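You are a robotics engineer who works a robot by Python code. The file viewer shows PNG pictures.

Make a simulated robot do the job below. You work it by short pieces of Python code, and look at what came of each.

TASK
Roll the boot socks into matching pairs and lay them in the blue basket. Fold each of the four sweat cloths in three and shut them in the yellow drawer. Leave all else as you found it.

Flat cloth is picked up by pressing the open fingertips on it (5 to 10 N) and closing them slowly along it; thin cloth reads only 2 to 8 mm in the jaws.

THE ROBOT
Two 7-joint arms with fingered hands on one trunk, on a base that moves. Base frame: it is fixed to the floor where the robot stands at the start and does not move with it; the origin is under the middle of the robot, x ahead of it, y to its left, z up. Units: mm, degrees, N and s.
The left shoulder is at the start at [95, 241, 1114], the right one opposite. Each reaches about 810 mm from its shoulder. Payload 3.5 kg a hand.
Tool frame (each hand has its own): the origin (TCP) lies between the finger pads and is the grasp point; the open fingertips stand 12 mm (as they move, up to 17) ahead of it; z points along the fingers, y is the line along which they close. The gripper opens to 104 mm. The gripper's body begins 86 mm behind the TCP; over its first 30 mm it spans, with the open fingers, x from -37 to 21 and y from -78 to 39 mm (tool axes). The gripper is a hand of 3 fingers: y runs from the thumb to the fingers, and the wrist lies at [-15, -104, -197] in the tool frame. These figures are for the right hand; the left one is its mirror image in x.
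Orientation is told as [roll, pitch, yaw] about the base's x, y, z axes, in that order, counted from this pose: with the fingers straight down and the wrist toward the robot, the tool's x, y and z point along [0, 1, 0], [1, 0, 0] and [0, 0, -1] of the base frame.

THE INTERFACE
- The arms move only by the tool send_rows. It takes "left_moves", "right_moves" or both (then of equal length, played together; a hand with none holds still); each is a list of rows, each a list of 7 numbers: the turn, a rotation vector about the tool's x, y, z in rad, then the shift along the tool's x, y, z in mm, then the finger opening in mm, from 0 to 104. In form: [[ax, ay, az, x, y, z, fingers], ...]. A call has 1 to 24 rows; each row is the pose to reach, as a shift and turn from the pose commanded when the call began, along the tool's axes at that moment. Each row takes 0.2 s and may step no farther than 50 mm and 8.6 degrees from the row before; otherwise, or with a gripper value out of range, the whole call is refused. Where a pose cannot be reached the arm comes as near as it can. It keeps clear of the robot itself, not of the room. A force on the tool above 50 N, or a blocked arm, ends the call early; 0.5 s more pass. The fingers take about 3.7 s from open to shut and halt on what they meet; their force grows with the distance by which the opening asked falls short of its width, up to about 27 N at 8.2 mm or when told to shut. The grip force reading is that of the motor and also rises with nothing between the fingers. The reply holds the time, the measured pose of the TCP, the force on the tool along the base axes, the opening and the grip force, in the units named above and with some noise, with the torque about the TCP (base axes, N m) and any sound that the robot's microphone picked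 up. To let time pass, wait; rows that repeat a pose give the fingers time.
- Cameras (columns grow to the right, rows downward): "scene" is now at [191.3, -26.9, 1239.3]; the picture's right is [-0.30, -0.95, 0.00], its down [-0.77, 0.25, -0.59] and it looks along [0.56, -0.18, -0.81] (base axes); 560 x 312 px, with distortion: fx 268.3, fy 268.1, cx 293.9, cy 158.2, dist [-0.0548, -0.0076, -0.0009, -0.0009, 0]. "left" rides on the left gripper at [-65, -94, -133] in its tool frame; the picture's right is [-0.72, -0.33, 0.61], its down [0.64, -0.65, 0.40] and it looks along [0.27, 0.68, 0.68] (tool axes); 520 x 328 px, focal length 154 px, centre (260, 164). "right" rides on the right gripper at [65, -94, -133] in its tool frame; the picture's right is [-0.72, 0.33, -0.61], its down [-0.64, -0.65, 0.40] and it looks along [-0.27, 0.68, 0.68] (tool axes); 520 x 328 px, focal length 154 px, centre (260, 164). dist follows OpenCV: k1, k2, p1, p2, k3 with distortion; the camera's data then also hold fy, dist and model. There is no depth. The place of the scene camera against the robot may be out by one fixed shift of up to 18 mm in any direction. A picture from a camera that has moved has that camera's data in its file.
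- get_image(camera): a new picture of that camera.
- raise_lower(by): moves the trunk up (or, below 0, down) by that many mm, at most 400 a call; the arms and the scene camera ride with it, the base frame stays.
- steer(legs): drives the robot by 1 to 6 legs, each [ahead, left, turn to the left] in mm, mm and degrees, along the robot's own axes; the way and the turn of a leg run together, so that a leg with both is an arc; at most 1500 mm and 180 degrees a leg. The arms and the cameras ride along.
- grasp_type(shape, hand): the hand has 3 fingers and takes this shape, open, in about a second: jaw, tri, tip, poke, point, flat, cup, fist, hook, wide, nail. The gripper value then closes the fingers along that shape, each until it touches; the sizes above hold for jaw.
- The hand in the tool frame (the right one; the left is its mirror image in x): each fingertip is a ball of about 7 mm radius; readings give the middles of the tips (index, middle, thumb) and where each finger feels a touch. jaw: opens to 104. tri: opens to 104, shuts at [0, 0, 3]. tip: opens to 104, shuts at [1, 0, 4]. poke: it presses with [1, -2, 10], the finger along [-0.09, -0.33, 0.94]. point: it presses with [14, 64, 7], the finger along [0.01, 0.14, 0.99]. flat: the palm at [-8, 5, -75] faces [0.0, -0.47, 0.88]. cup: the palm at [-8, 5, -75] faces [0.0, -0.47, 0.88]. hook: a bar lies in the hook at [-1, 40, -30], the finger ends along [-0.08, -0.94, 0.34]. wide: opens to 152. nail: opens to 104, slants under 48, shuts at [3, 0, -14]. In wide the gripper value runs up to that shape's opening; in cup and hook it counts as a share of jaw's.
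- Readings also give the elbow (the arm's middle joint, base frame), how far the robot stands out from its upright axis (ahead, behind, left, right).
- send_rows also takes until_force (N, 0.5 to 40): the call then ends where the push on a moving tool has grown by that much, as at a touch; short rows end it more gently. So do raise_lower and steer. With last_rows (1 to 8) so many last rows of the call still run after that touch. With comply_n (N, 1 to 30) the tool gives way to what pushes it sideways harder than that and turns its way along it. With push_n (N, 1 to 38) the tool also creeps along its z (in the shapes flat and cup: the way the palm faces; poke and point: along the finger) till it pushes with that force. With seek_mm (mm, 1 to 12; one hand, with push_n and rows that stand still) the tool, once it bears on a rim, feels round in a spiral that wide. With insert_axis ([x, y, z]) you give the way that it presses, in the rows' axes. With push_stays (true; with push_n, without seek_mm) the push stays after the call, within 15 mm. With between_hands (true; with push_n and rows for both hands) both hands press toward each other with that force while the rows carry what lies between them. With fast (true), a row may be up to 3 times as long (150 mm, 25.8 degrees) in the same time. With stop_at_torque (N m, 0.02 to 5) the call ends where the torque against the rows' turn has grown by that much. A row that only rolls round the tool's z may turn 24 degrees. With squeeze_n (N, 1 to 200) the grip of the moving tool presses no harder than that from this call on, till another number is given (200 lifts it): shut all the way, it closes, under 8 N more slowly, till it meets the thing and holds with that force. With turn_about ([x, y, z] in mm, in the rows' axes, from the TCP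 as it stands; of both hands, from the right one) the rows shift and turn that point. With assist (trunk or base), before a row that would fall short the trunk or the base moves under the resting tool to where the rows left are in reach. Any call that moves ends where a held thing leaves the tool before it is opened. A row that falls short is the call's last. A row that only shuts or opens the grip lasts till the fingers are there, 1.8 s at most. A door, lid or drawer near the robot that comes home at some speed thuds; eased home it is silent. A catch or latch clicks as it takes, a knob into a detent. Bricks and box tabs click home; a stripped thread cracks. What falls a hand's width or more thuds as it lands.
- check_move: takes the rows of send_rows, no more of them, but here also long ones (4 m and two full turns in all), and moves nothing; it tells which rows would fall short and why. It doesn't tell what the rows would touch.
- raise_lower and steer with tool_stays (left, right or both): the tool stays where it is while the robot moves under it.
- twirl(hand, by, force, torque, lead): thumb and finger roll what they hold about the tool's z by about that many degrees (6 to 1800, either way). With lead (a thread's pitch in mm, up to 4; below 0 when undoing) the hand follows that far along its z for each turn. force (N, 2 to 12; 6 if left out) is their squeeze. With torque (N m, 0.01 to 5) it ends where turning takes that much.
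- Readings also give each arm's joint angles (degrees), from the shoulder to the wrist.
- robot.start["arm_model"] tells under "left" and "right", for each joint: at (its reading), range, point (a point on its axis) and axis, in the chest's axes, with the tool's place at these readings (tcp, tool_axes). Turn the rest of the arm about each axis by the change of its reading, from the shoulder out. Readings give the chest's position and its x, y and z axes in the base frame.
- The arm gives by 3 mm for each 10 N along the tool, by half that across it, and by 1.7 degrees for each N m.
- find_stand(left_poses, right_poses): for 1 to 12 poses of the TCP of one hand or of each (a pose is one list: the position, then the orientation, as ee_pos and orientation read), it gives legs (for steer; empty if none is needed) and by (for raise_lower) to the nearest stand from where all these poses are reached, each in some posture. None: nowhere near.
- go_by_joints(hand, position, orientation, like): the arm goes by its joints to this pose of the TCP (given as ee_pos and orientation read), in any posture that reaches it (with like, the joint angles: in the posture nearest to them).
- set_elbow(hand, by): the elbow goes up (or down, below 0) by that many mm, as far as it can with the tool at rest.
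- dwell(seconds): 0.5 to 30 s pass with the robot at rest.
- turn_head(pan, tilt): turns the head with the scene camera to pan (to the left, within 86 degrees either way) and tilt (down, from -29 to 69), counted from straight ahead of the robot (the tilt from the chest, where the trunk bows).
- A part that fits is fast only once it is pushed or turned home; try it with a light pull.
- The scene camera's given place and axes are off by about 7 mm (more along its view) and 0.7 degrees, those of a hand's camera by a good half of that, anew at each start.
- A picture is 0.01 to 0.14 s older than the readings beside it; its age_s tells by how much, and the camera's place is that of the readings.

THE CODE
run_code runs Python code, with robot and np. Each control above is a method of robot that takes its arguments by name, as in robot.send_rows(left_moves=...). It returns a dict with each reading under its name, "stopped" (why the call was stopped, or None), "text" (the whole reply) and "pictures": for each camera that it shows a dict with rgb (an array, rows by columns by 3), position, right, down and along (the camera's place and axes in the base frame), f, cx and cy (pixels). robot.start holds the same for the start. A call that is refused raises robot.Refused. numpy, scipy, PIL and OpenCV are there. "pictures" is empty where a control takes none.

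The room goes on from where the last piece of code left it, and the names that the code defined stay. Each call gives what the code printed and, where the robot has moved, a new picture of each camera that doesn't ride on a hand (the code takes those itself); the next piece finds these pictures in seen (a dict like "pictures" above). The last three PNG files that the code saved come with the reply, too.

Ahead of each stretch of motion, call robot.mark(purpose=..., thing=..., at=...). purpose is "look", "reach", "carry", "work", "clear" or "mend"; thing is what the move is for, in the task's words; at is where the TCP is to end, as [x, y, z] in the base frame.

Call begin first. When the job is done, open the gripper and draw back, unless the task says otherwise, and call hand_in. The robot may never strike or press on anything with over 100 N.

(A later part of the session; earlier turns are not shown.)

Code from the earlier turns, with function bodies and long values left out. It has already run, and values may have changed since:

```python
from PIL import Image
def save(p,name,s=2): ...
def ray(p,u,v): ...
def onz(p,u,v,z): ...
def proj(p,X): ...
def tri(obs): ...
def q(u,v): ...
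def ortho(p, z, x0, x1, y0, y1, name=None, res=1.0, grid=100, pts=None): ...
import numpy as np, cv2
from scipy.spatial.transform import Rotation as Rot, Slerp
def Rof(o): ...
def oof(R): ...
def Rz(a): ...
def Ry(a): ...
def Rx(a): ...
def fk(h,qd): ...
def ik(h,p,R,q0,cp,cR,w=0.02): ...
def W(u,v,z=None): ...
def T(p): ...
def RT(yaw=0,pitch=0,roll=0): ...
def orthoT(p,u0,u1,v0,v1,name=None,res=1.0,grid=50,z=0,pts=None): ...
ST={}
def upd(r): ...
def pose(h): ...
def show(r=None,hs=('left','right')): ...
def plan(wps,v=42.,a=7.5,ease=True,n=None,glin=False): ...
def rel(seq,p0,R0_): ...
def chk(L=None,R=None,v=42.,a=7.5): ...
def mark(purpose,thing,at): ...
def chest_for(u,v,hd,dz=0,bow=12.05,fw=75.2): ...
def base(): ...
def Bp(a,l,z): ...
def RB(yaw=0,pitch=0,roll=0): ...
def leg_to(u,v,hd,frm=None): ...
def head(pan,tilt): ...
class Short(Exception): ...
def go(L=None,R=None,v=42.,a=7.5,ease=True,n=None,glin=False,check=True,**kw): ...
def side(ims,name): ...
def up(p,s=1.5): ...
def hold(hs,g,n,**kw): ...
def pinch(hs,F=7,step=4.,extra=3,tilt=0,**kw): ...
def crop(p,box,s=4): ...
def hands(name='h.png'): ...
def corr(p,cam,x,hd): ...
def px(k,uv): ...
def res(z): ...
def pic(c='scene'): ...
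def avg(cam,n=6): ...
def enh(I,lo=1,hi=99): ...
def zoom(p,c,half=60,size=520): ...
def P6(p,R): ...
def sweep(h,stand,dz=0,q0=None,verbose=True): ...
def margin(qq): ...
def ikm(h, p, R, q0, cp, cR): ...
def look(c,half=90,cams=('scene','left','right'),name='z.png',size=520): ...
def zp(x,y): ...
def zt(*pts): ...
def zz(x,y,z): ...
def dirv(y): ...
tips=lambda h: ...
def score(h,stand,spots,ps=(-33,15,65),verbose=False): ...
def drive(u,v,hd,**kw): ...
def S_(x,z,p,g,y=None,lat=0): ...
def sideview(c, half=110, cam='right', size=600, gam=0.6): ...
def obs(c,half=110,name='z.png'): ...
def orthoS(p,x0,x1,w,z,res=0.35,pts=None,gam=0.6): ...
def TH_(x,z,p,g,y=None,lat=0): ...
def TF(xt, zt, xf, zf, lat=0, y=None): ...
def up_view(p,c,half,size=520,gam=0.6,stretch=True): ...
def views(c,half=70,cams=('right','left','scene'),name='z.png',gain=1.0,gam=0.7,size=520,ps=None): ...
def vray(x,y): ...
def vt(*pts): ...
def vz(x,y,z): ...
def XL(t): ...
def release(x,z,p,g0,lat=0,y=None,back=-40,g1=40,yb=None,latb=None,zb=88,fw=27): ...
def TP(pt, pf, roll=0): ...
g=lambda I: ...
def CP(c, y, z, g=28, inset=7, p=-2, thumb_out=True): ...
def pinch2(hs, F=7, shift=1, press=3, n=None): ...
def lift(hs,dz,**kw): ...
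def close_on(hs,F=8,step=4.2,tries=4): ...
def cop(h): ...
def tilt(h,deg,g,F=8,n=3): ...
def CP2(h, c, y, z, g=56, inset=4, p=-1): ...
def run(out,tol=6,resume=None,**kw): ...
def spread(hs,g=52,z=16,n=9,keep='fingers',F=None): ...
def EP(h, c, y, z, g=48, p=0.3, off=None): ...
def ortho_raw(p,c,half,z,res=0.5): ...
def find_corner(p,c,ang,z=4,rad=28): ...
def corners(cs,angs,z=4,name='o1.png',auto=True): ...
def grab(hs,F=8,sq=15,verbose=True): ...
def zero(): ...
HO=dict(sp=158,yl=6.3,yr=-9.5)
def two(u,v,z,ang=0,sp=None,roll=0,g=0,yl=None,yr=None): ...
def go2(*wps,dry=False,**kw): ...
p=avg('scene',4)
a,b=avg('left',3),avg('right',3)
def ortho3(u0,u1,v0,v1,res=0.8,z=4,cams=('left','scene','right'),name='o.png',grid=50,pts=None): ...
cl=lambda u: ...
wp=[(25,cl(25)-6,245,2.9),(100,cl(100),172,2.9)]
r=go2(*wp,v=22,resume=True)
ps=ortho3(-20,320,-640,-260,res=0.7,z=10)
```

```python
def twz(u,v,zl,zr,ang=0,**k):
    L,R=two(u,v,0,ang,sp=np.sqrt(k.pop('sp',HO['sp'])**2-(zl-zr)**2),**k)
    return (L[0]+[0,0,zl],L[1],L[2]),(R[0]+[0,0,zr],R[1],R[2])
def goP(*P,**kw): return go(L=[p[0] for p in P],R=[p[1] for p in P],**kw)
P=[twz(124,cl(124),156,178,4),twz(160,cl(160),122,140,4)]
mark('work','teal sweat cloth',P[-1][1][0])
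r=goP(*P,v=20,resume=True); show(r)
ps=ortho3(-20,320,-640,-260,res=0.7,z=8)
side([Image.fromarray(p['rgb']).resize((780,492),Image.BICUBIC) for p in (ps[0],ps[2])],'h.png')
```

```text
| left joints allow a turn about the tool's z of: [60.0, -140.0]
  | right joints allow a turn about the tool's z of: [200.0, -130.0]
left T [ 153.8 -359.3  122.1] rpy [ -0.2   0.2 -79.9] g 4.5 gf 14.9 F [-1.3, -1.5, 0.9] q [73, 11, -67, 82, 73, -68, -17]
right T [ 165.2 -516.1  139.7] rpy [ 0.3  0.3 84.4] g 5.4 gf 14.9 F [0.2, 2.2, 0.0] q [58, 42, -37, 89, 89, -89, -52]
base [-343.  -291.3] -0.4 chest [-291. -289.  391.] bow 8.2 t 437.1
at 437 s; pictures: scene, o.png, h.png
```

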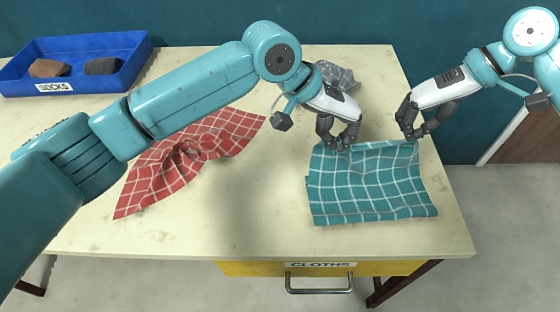

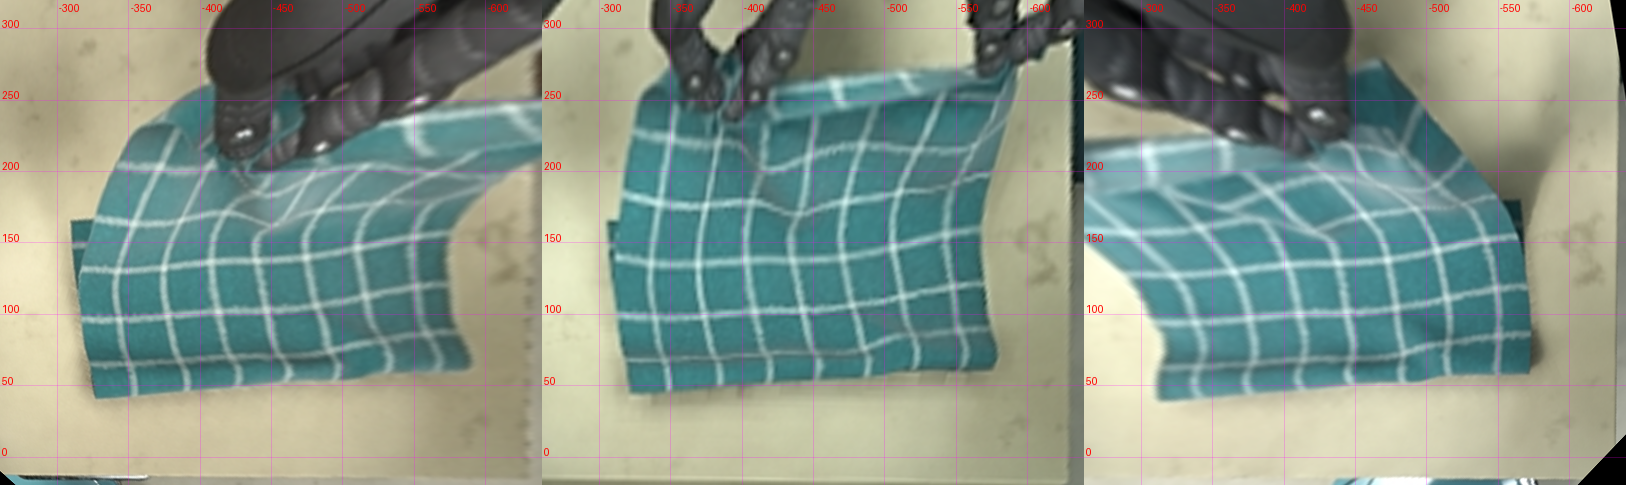

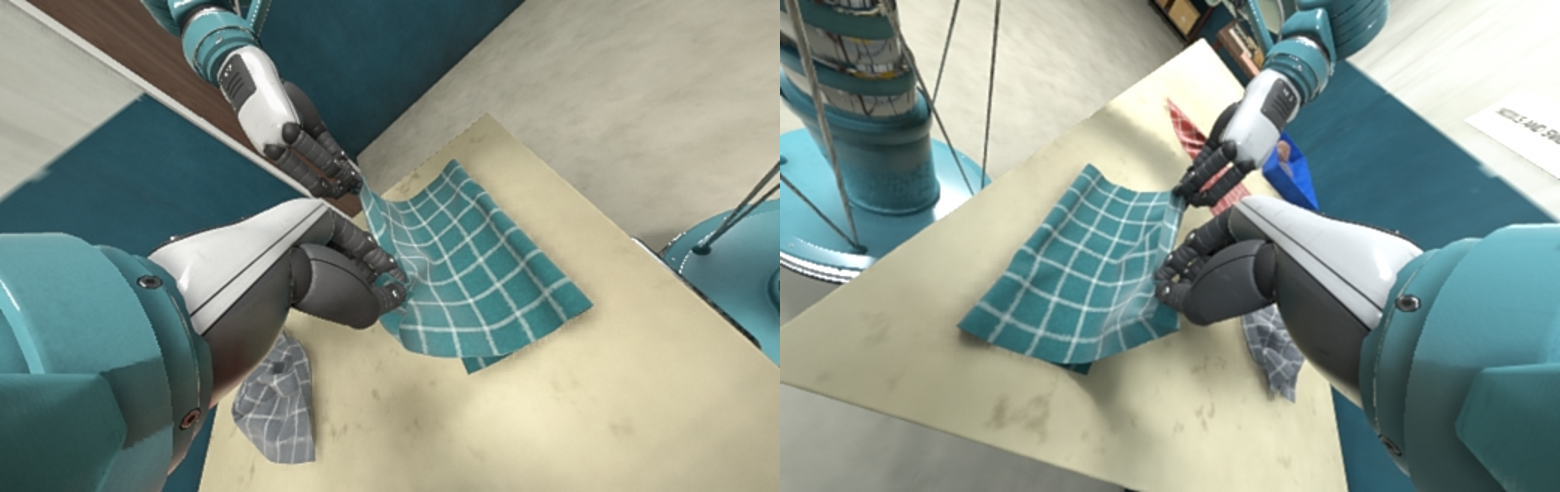

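```python
wp=[(150,cl(150)-2,106,4),(100,cl(100)-2,66,4),(72,cl(72)-2,42,4)]
mark('work','teal sweat cloth',two(*wp[-1])[1][0])
r=go2(*wp,v=18,resume=True); show(r)
ps=ortho3(-20,320,-640,-260,res=0.7,z=10)
side([Image.fromarray(p['rgb']).resize((780,492),Image.BICUBIC) for p in (ps[0],ps[2])],'h.png')
```

```text
| left joints allow a turn about the tool's z of: [100.0, -100.0]
  | right joints allow a turn about the tool's z of: [150.0, -150.0]
left T [  66.7 -365.8   41.8] rpy [  0.3   0.1 -79.4] g 4.5 gf 15.1 F [-0.5, -1.6, 0.1] q [62, 15, -75, 99, 57, -61, -3]
right T [  78.4 -523.7   41.9] rpy [-0.3  0.2 84.8] g 5.4 gf 15.3 F [-0.2, 2.0, 0.3] q [36, 54, -36, 106, 88, -72, -54]
base [-343.  -291.3] -0.4 chest [-290. -289.  391.] bow 8.2 t 439.4
at 439 s; pictures: scene, o.png, h.png
```

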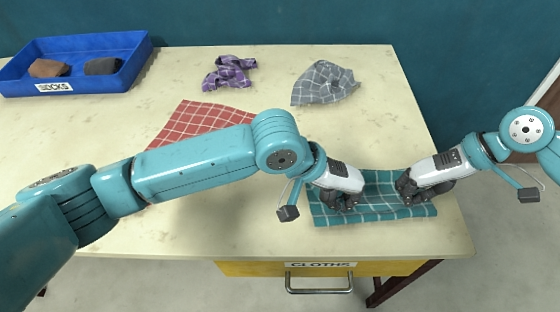

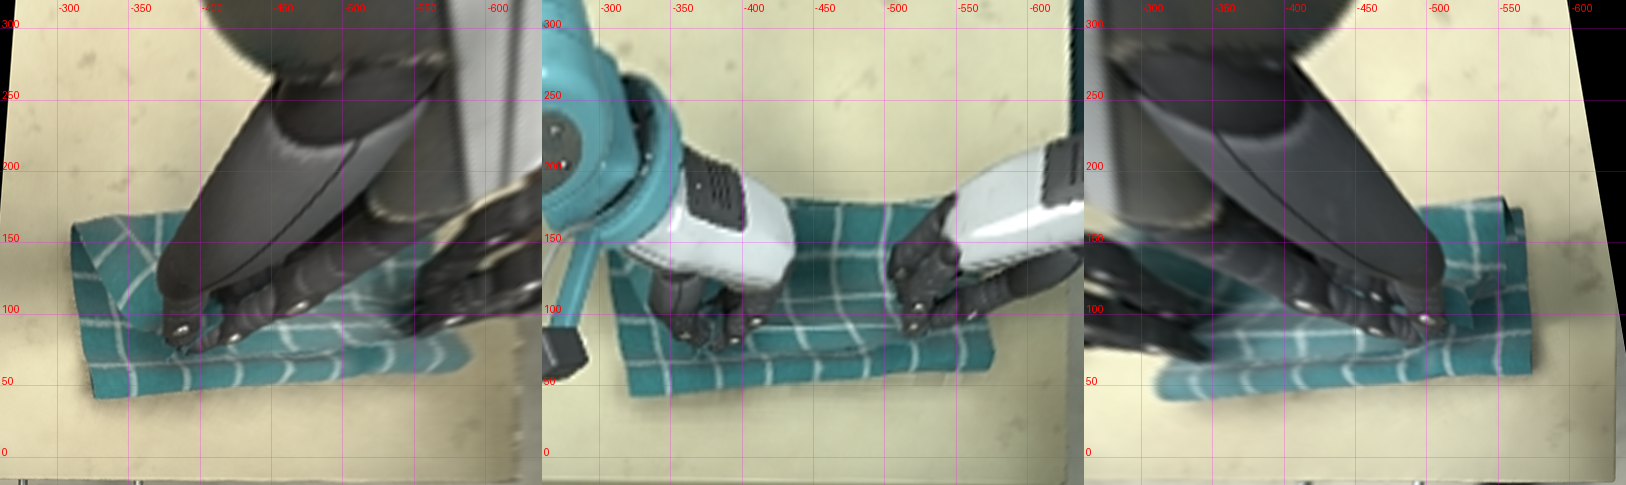

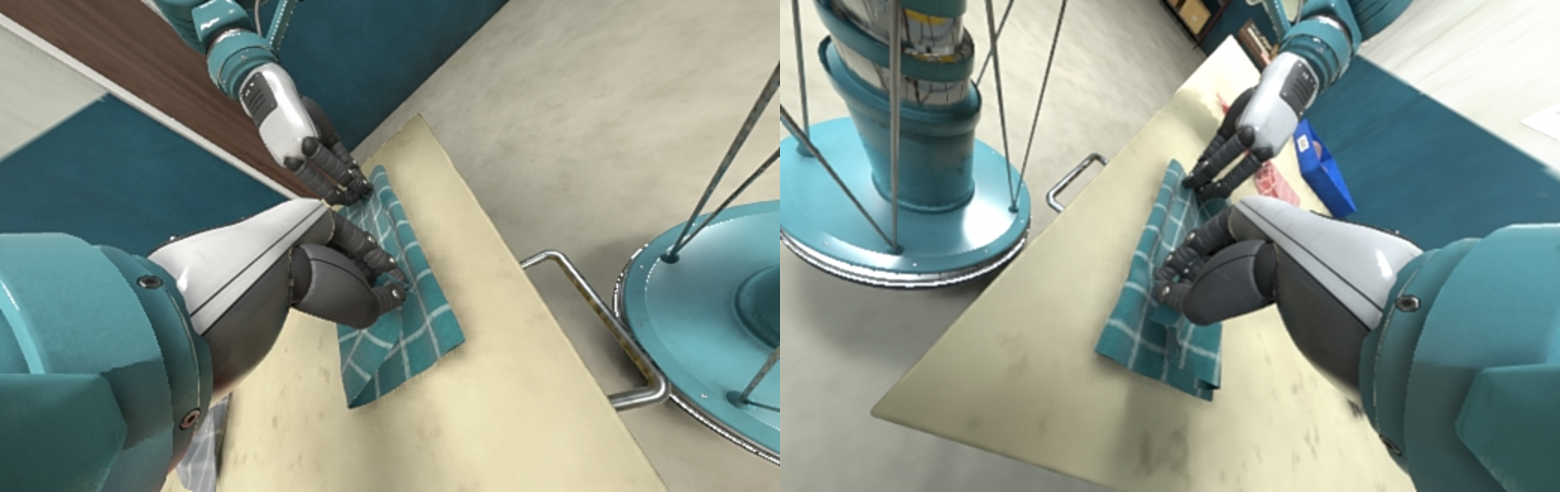

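```python
mark('work','teal sweat cloth',two(63,cl(63)-3,27,4)[1][0])
r=go2((63,cl(63)-3,27,4),v=12,ease=False,resume=True)
mark('clear','teal sweat cloth',pose('right')[0]+[0,-20,40])
W_={}
for h in('left','right'):
    P_,R_=pose(h); d=R_[:,1].copy(); d[2]=0; d/=np.linalg.norm(d)
    W_[h[0].upper()]=[(P_-d*24+[0,0,-1],R_,52)]
r=go(**W_,n=10,ease=False,glin=True,resume=True,check=False); show(r)
hands('h0.png')
r=lift(('left','right'),45,v=20,resume=True)
ps=ortho3(-20,320,-640,-260,res=0.7,z=10)
side([Image.fromarray(p['rgb']).resize((780,492),Image.BICUBIC) for p in (ps[0],ps[2])],'h.png')
```

```text
| left joints allow a turn about the tool's z of: [140.0, -100.0]
  | right joints allow a turn about the tool's z of: [160.0, -150.0]
left T [  53.9 -342.4   25.8] rpy [ -0.1   0.6 -79.7] g 49.8 gf 0.1 F [0.1, -0.5, -0.2] q [59, 20, -76, 103, 57, -60, -4]
right T [  65.8 -548.6   26.5] rpy [-0.3  0.7 84.3] g 49.2 gf 0.1 F [0.3, 0.3, 0.8] q [31, 57, -34, 106, 89, -70, -58]
base [-343.  -291.3] -0.4 chest [-290. -289.  390.] bow 8.2 t 442.8
at 444 s; pictures: scene, h0.png, o.png, h.png
```

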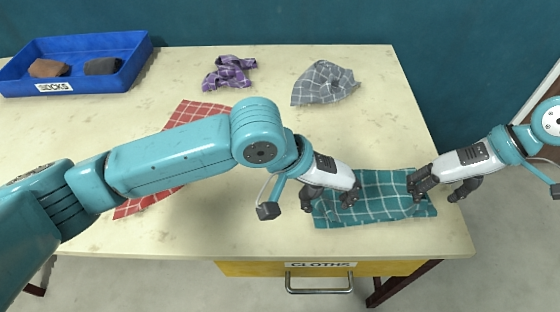

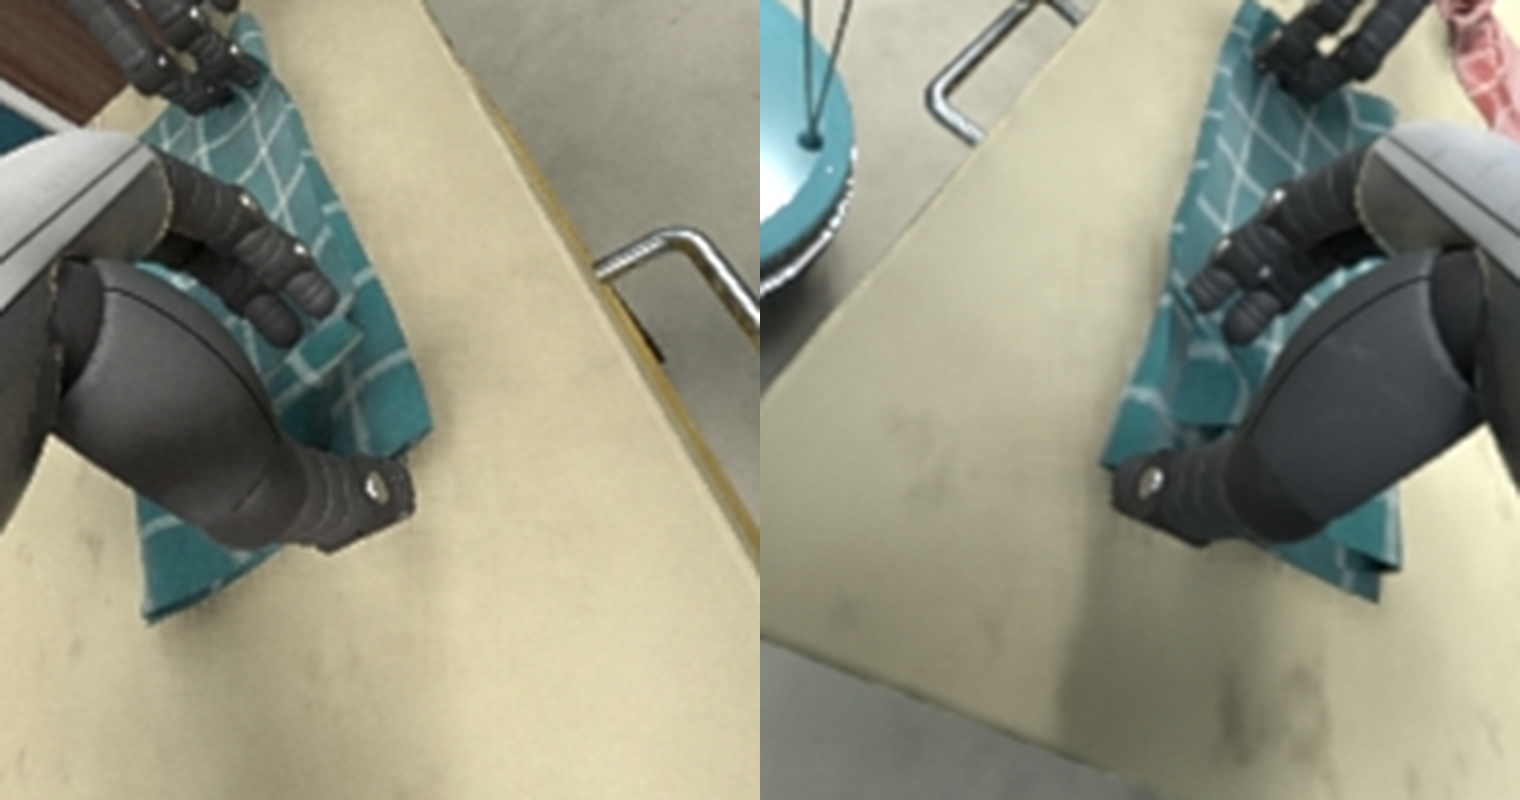

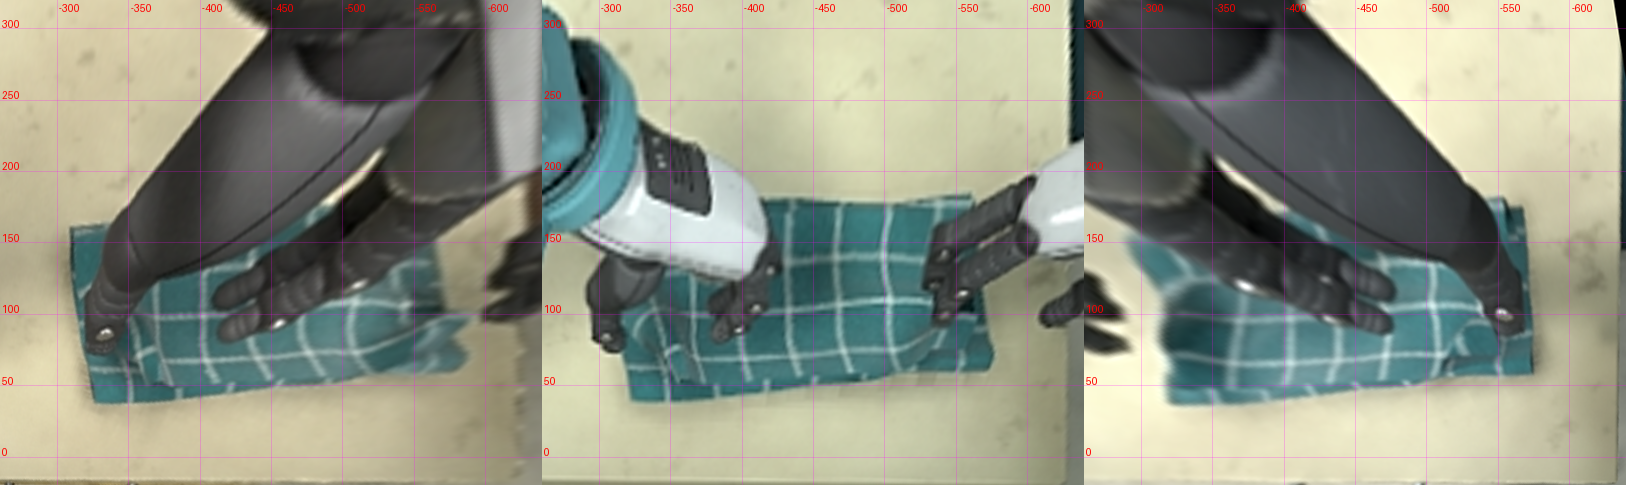

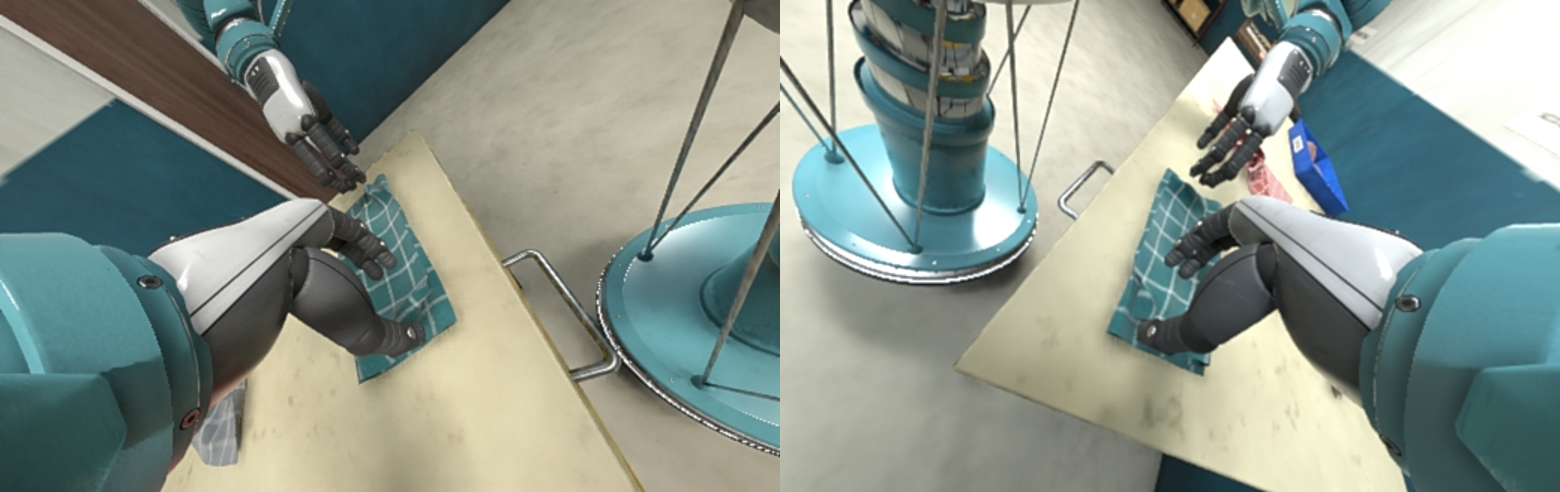

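```python
ps=[avg(c,8) for c in('left','scene','right')]
views((80,-350,15),70,name='z1.png',ps=ps); views((90,-535,15),70,name='z2.png',ps=ps)
```

```text
at 444 s; pictures: z1.png, z2.png
```

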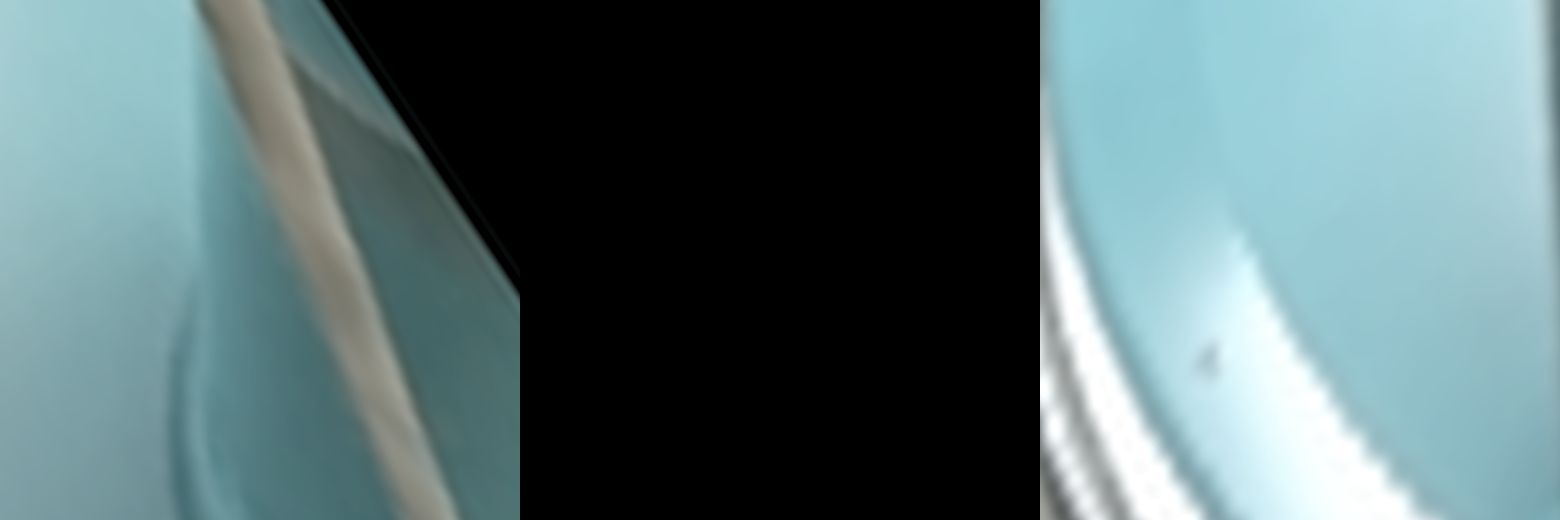

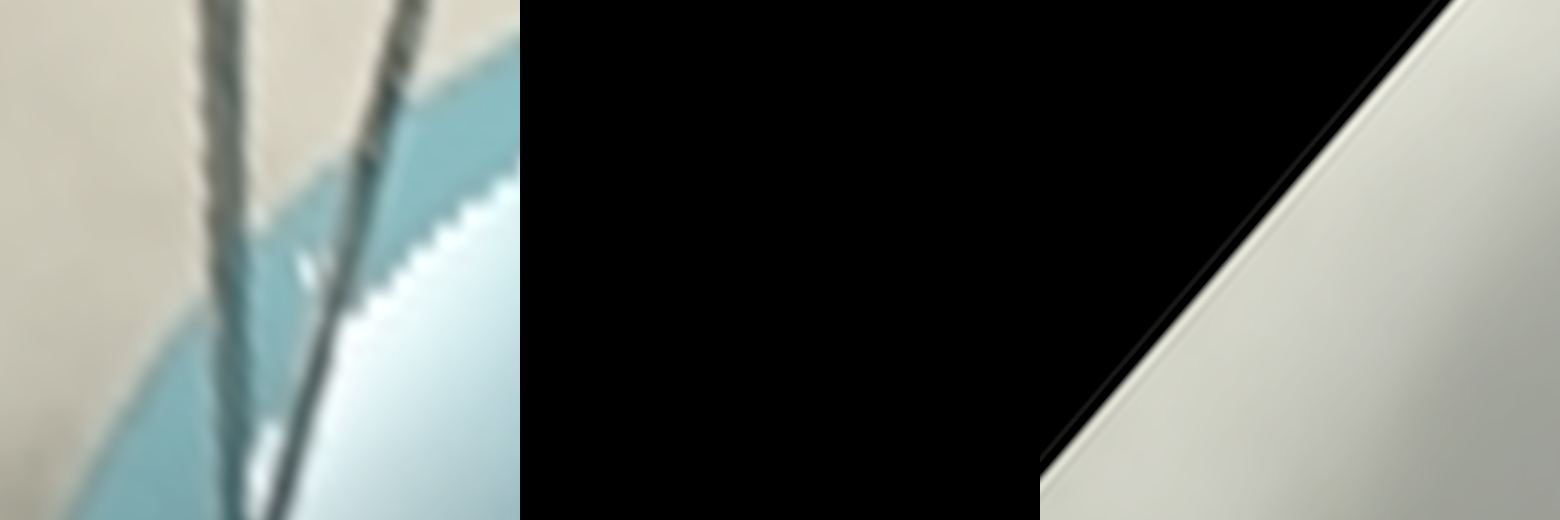

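```python
views(W(80,-350,15),70,name='z1.png',ps=ps); views(W(90,-535,15),70,name='z2.png',ps=ps)
```

```text
at 444 s; pictures: z1.png, z2.png
```

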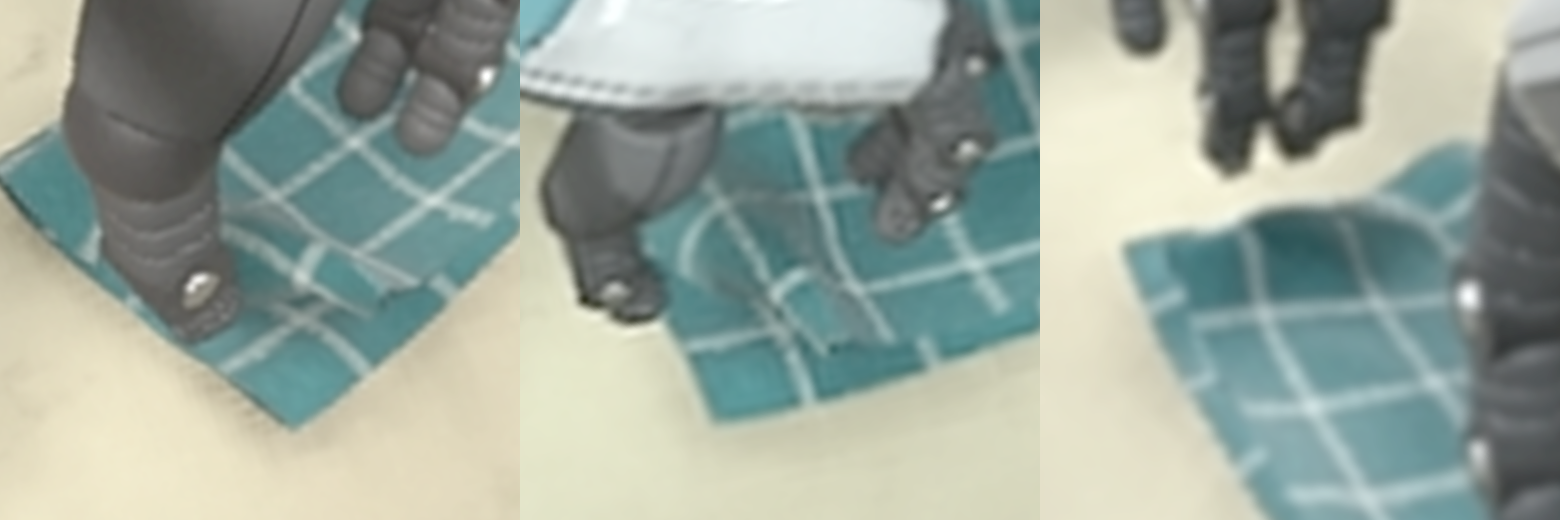

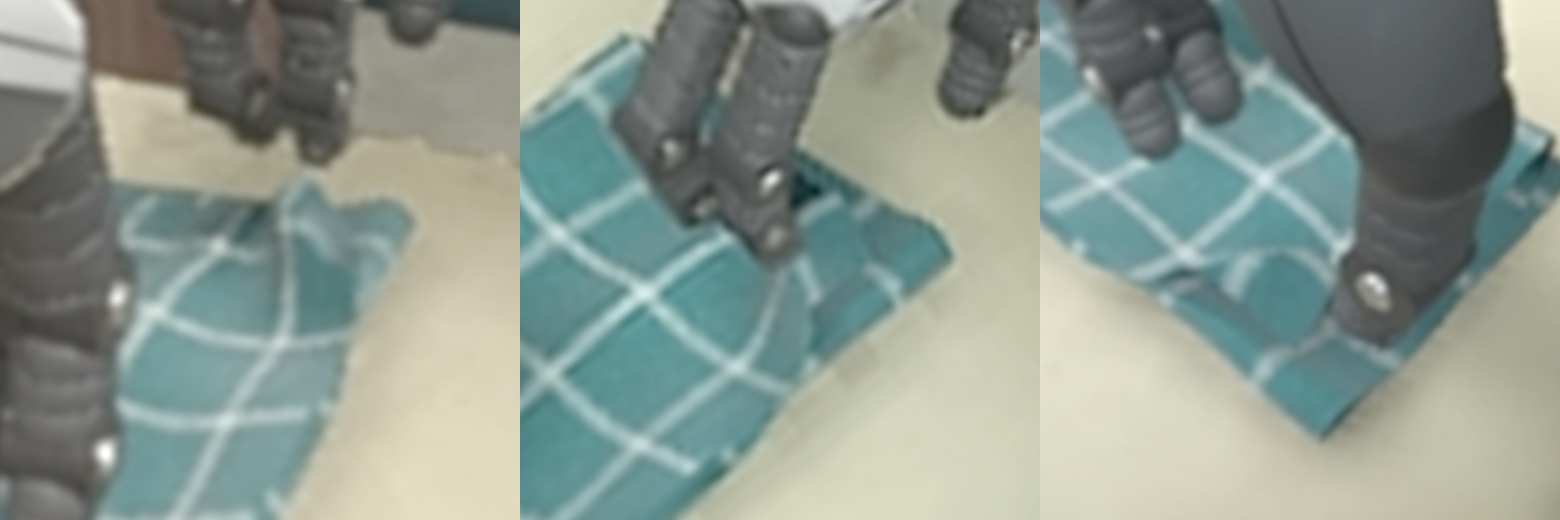

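```python
def FP(h,c,z,y,p=0,g=50):
    R=RT(y,p); q=np.array([2.5 if h=='left' else -2.5,g/2+7,3.5]); return (W(*c,z-3.5)-R@q,R,g)
yl,yr=-80,84
L=[FP('left',(76,-392),45,yl,6),FP('left',(75,-388),24.5,yl,6)]; R=[FP('right',(86,-498),45,yr,6),FP('right',(86,-502),24.5,yr,6)]
mark('work','teal sweat cloth',FP('right',(78,-570),24.5,yr,6)[0])
zero(); r=go(L=L,R=R,v=[20,10],resume=True); show(r)
r=go(L=[FP('left',(62,-322),24.5,yl,6)],R=[FP('right',(78,-568),24.5,yr,6)],v=10,resume=True); show(r)
mark('clear','teal sweat cloth',FP('right',(60,-575),110,yr,6)[0])
r=go(L=[FP('left',(60,-315),45,yl,6),FP('left',(50,-270),110,yl,6)],R=[FP('right',(76,-575),45,yr,6),FP('right',(40,-570),110,yr,6)],v=25,resume=True)
ps=[avg(c,8) for c in('left','scene','right')]
views(W(80,-350,15),70,name='z1.png',ps=ps); views(W(90,-535,15),70,name='z2.png',ps=ps)
orthoT(ps[1],-20,260,-640,-260,'o.png',res=0.5,z=12)
```

```text
| left joints allow a turn about the tool's z of: [90.0, -140.0]
  | right joints allow a turn about the tool's z of: [160.0, -160.0]
left T [  66.6 -357.3   27.8] rpy [  0.    5.9 -80. ] g 50.4 gf 0.1 F [0.0, 0.3, 0.2] q [63, 13, -77, 96, 58, -65, -4]
right T [  80.  -533.1   27.4] rpy [ 0.3  5.9 84.3] g 49.8 gf 0.1 F [-0.4, -0.1, 0.2] q [38, 52, -39, 105, 82, -75, -52]
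base [-343.  -291.3] -0.4 chest [-290. -289.  391.] bow 8.2 t 445.7
  | left joints allow a turn about the tool's z of: [170.0, -90.0]
  | right joints allow a turn about the tool's z of: [170.0, -150.0]
left T [  54.5 -291.4   28.7] rpy [ -0.    5.8 -80. ] g 50.4 gf 0.1 F [0.0, -0.2, -0.4] q [62, 26, -76, 107, 60, -64, -5]
right T [  72.5 -598.7   27.9] rpy [ 0.2  5.8 83.9] g 49.8 gf 0.0 F [-0.3, 0.1, 0.1] q [33, 60, -34, 102, 90, -74, -62]
base [-343.  -291.3] -0.4 chest [-290. -289.  390.] bow 8.2 t 447.6
at 449 s; pictures: scene, z1.png, z2.png, o.png
```

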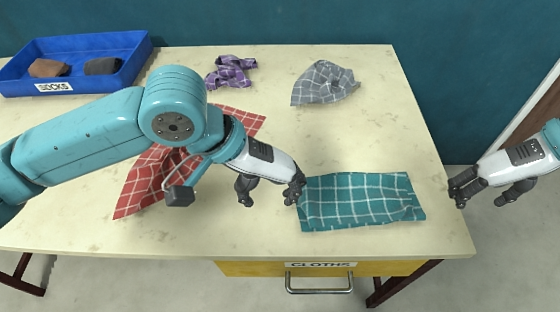

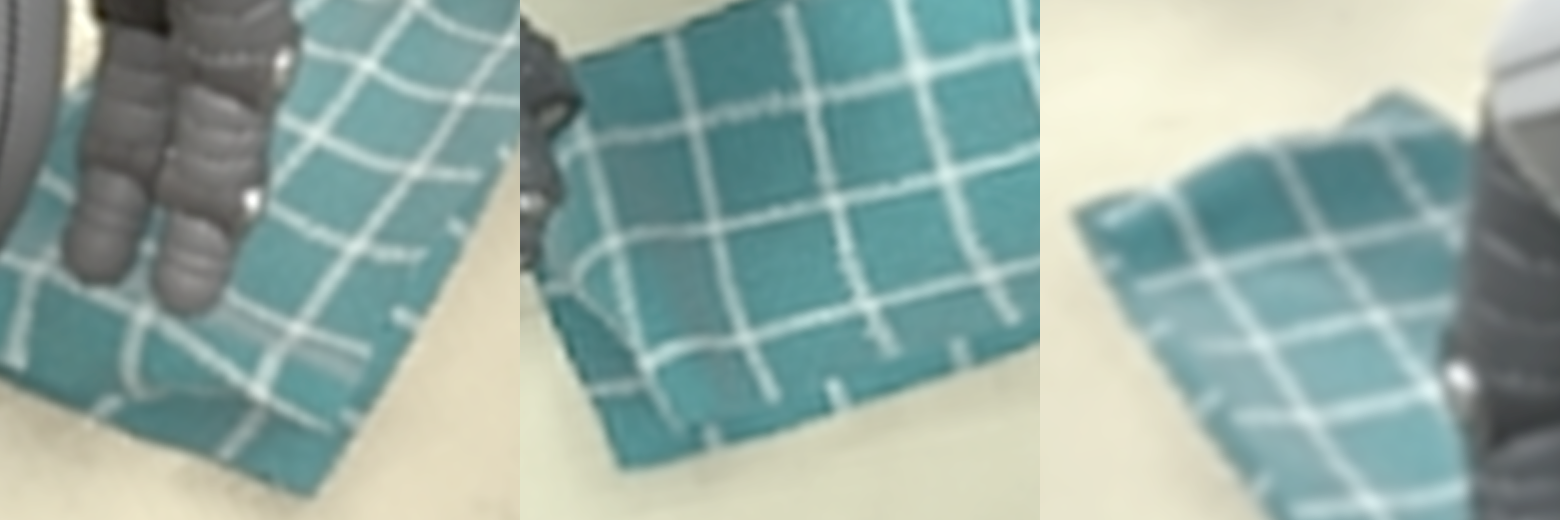

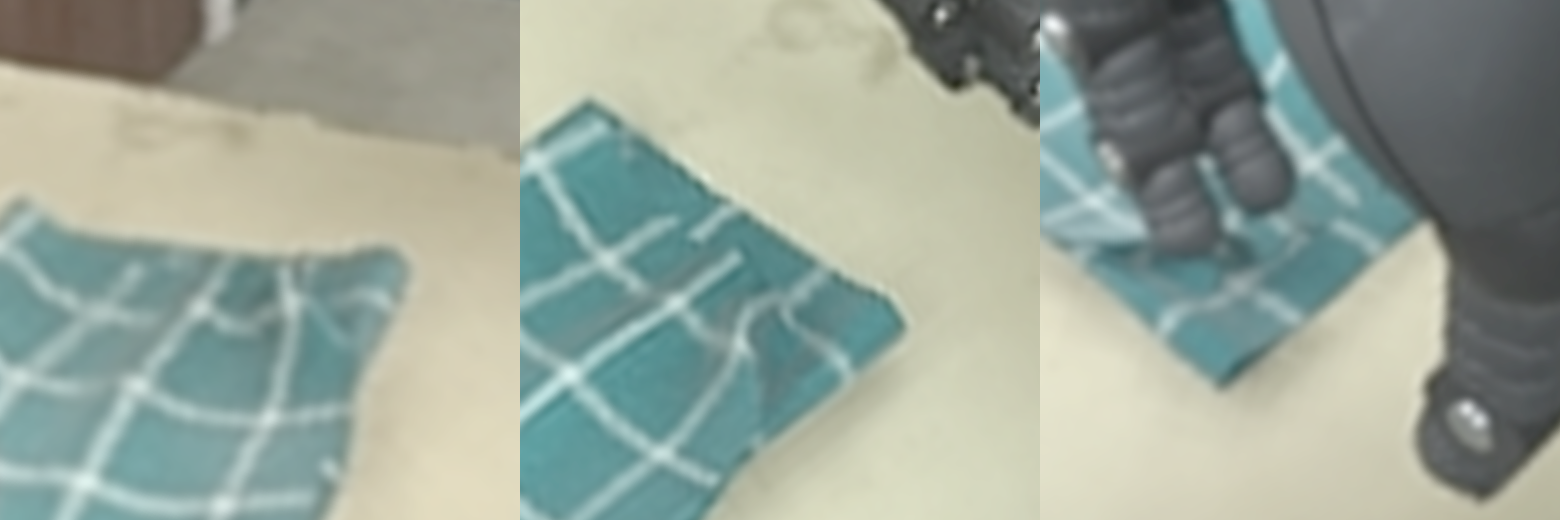

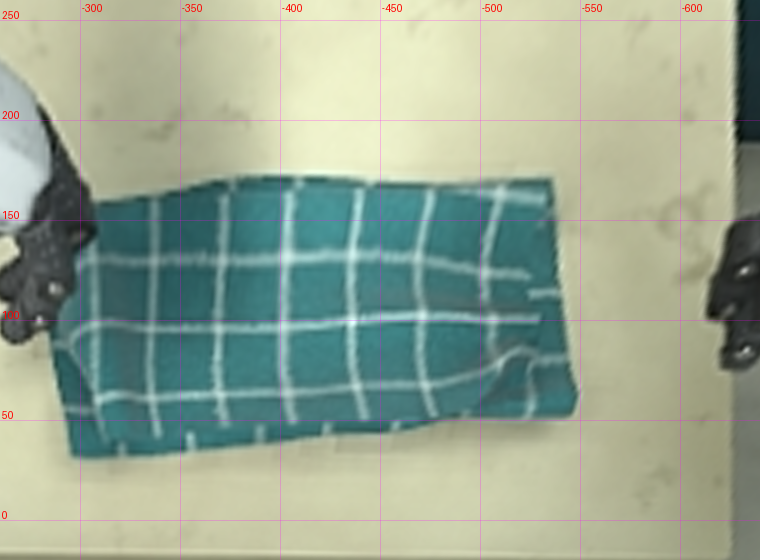

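```python
cL,cR_=np.array([442,45.]),np.array([363,-204.])
ea=np.degrees(np.arctan2(*(cL-cR_)[::-1]))-90; print('edge ang',ea)
# pinch nearly along the edge, turned a little into the cloth (which lies toward me)
yl,yr=ea-90-6,ea+90+6
hl,hr=EP('left',cL,yl,50),EP('right',cR_,yr,50)
for b in [(-225,-20,-15),(-225,20,-17),(-235,-40,-15)]:
    cp,cRm=chest_for(*b)
    print(b,[(np.round(x[0]).tolist(),round(x[1],1)) for x in (ikm('left',hl[0]-[0,0,35],hl[1],np.array(ST['left_joint angles']),cp,cRm),ikm('right',hr[0]-[0,0,35],hr[1],np.array(ST['right_joint angles']),cp,cRm))])
show()
```

```text
edge ang -17.60262317003277
(-225, -20, -15) [([82.0, 21.0, -57.0, 37.0, 95.0, -88.0, -89.0], np.float64(0.0)), ([82.0, 0.0, -61.0, 37.0, 89.0, -74.0, -67.0], np.float64(0.0))]
(-225, 20, -17) [([82.0, 20.0, -57.0, 38.0, 95.0, -86.0, -86.0], np.float64(0.0)), ([86.0, -2.0, -63.0, 25.0, 94.0, -75.0, -76.0], np.float64(0.1))]
(-235, -40, -15) [([84.0, 20.0, -58.0, 30.0, 96.0, -90.0, -94.0], np.float64(0.1)), ([87.0, -6.0, -68.0, 25.0, 97.0, -71.0, -72.0], np.float64(0.1))]
left T [  41.7 -240.   113.2] rpy [  0.    6.3 -80. ] g 50.4 gf 0.1 F [-0.7, -0.2, -0.3] q [68, 36, -69, 121, 71, -73, -2]
right T [  33.1 -601.   113.2] rpy [-0.3  5.9 83.8] g 49.8 gf 0.0 F [-0.3, -0.3, 0.2] q [31, 74, -27, 117, 99, -74, -53]
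base [-343.  -291.3] -0.4 chest [-290. -289.  390.] bow 8.2 t 449.2
at 449 s; pictures: none, as the robot has not moved
```

```python
mark('reach','red sweat cloth',hr[0])
drive(-222,-20,-15)
r=upd(robot.raise_lower(by=-45)); show(r)
print(chk(L=[hl],R=[hr]))
p=avg('scene',4); save(p,'s.png',2)
```

```text
left T [161.2 -61.6  68.1] rpy [  0.1   6.3 -94.5] g 50.4 gf 0.1 F [-0.6, 0.1, 0.1] q [63, 34, -62, 124, 67, -80, -2]
right T [  63.1 -408.8   68.4] rpy [-0.3  5.8 69.4] g 49.8 gf 0.0 F [-0.6, 0.5, 0.2] q [25, 74, -19, 120, 99, -74, -52]
base [-226.3  -13.8] -14.6 chest [-158.  -30.  345.] bow 10.6 t 452.5
every row is in reach
left fingertips at the last pose, as now bent (base frame): [[1000.0, -63.0, 843.0], [1014.0, -72.0, 843.0], [1038.0, -10.0, 844.0]]
right fingertips at the last pose, as now bent (base frame): [[948.0, -179.0, 842.0], [965.0, -184.0, 842.0], [934.0, -242.0, 844.0]]
at 453 s; pictures: scene, s.png
```

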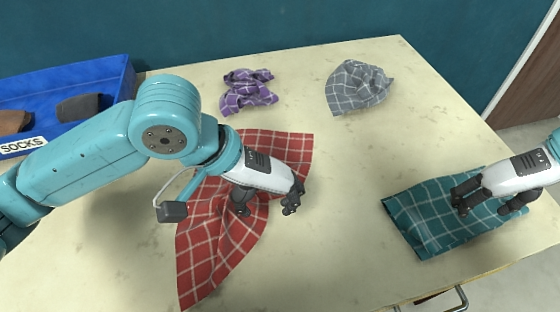

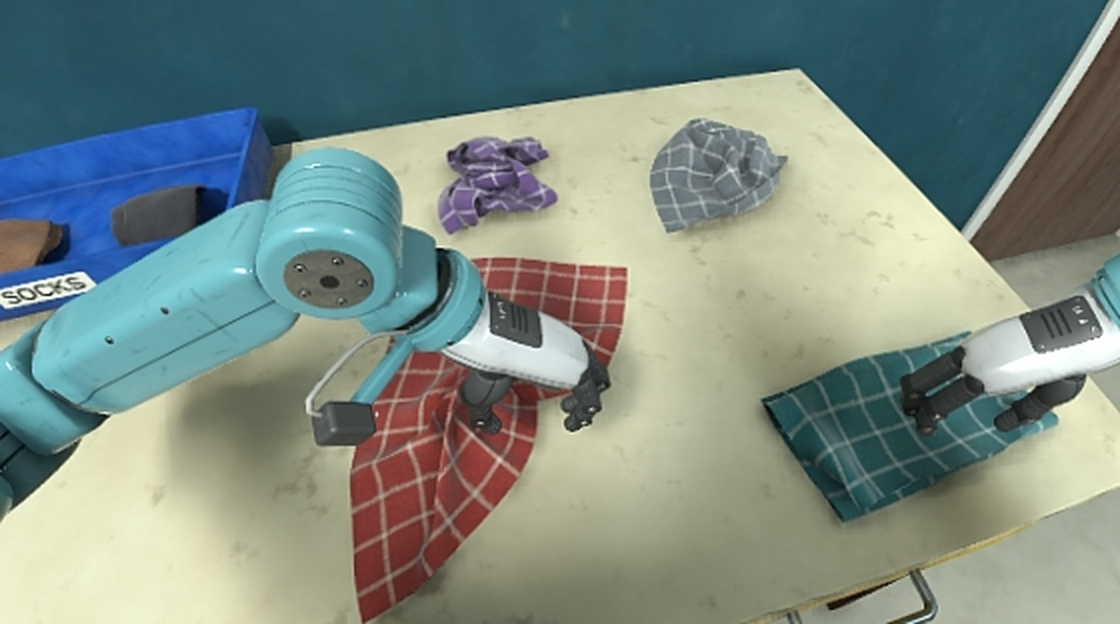

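```python
show()
def arc(h,tgt,dz=30,f=0.5):
    P,R=pose(h); Rm=Slerp([0,1],Rot.from_matrix(np.array([R,tgt[1]])))(f).as_matrix()
    return [((P*(1-f)+tgt[0]*f)+[0,0,dz],Rm,tgt[2]),tgt]
mark('reach','red sweat cloth',hr[0])
r=go(L=arc('left',hl,35),R=arc('right',hr,25),v=38); show(r)
cs=corners({'left':cL,'right':cR_},{'left':ea+45,'right':ea-45})
print(chk(L=[EP('left',cs['left'],yl,13)],R=[EP('right',cs['right'],yr,13)]))
```

```text
left T [161.2 -61.6  68.1] rpy [  0.1   6.3 -94.5] g 50.4 gf 0.1 F [-0.6, 0.1, 0.1] q [63, 34, -62, 124, 67, -80, -2]
right T [  63.1 -408.8   68.4] rpy [-0.3  5.8 69.4] g 49.8 gf 0.0 F [-0.6, 0.5, 0.2] q [25, 74, -19, 120, 99, -74, -52]
base [-226.3  -13.8] -14.6 chest [-158.  -30.  345.] bow 10.6 t 452.5
  | left joints allow a turn about the tool's z of: [0.0, -200.0]
  | right joints allow a turn about the tool's z of: [150.0, 0.0]
left T [425.6  11.8  49.5] rpy [   0.     0.1 -113.7] g 48.0 gf 0.1 F [-0.1, 0.7, 0.0] q [83, 16, -53, 29, 91, -90, -92]
right T [ 369.4 -167.2   49.2] rpy [ 0.2  0.7 78.2] g 48.0 gf 0.1 F [0.0, 0.1, 0.1] q [79, -2, -47, 35, 76, -80, -68]
base [-226.3  -13.8] -14.6 chest [-158.  -30.  345.] bow 10.6 t 455.4
{'left': array([451.2,  22.8]), 'right': array([ 361.2, -203.8])}
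left hand would fall short: row 2, 3 (row 2: the arm is stretched; short by 9.0 mm and 0.0 degrees; the last pose is in reach with the trunk moved by -150.0 mm; with assist the robot looks for a place from which the rows are in reach)
left fingertips at the last pose, as now bent (base frame): [[1006.0, -85.0, 806.0], [1021.0, -94.0, 806.0], [1043.0, -35.0, 808.0]]
right fingertips at the last pose, as now bent (base frame): [[947.0, -179.0, 806.0], [963.0, -184.0, 806.0], [933.0, -241.0, 807.0]]
at 455 s; pictures: scene, o1.png
```

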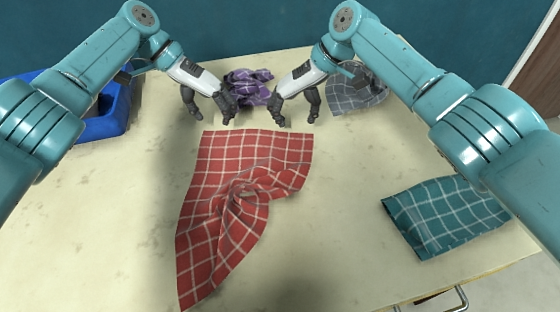

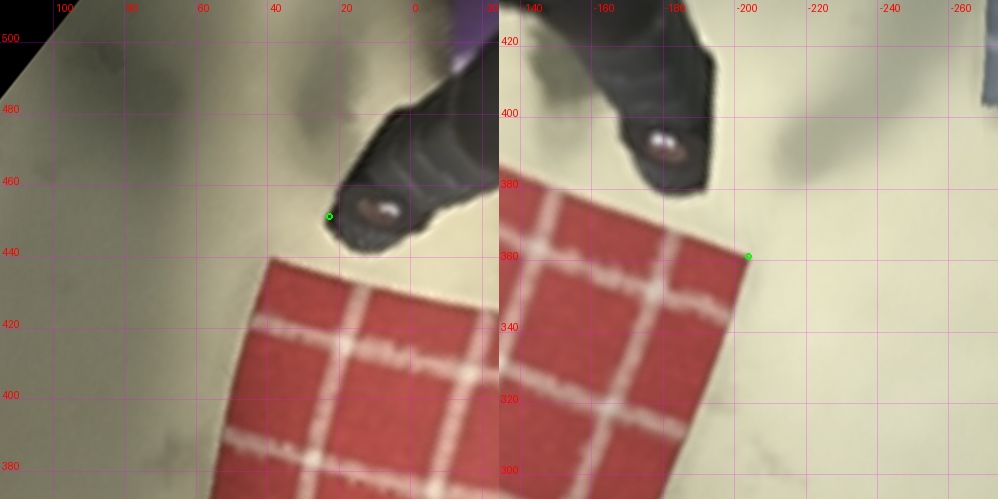

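```python
cs={'left':np.array([439.5,39.3]),'right':np.array([360.5,-204.2])}
yl,yr=-114,82
pl,pr=EP('left',cs['left'],yl,18,off=0),EP('right',cs['right'],yr,18,off=0)
mark('reach','red sweat cloth',pr[0])
r=upd(robot.raise_lower(by=-22))
print(chk(L=[EP('left',cs['left'],yl,11,off=0)],R=[EP('right',cs['right'],yr,11,off=0)])[:300])
r=go(L=[pl],R=[pr],v=6,ease=False); show(r)
hands('h.png')
```

```text
every row is in reach
left fingertips at the last pose, as now bent (base frame): [[998.0, -68.0, 803.0], [1013.0, -77.0, 803.0], [1035.0, -18.0, 805.0]]
right fingertips at the last pose, as now bent (base frame): [[942.0, -178.0, 803.0], [959.0, -183.0, 803.0], [932.0, -241.0, 804.0]]
  | left joints allow a turn about the tool's z of: [0.0, -210.0]
  | right joints allow a turn about the tool's z of: [160.0, 0.0]
left T [424.9   5.8  17.1] rpy [  -0.1    0.7 -114.1] g 48.0 gf 0.0 F [-0.6, 0.1, -0.2] q [76, 12, -27, 35, 66, -97, -90]
right T [ 365.2 -167.5   17.4] rpy [-0.   0.6 82.3] g 48.0 gf 0.0 F [0.0, 0.5, 0.4] q [76, -4, -35, 38, 64, -85, -72]
base [-226.3  -13.8] -14.6 chest [-150.  -32.  323.] bow 11.9 t 457.4
at 457 s; pictures: scene, h.png
```

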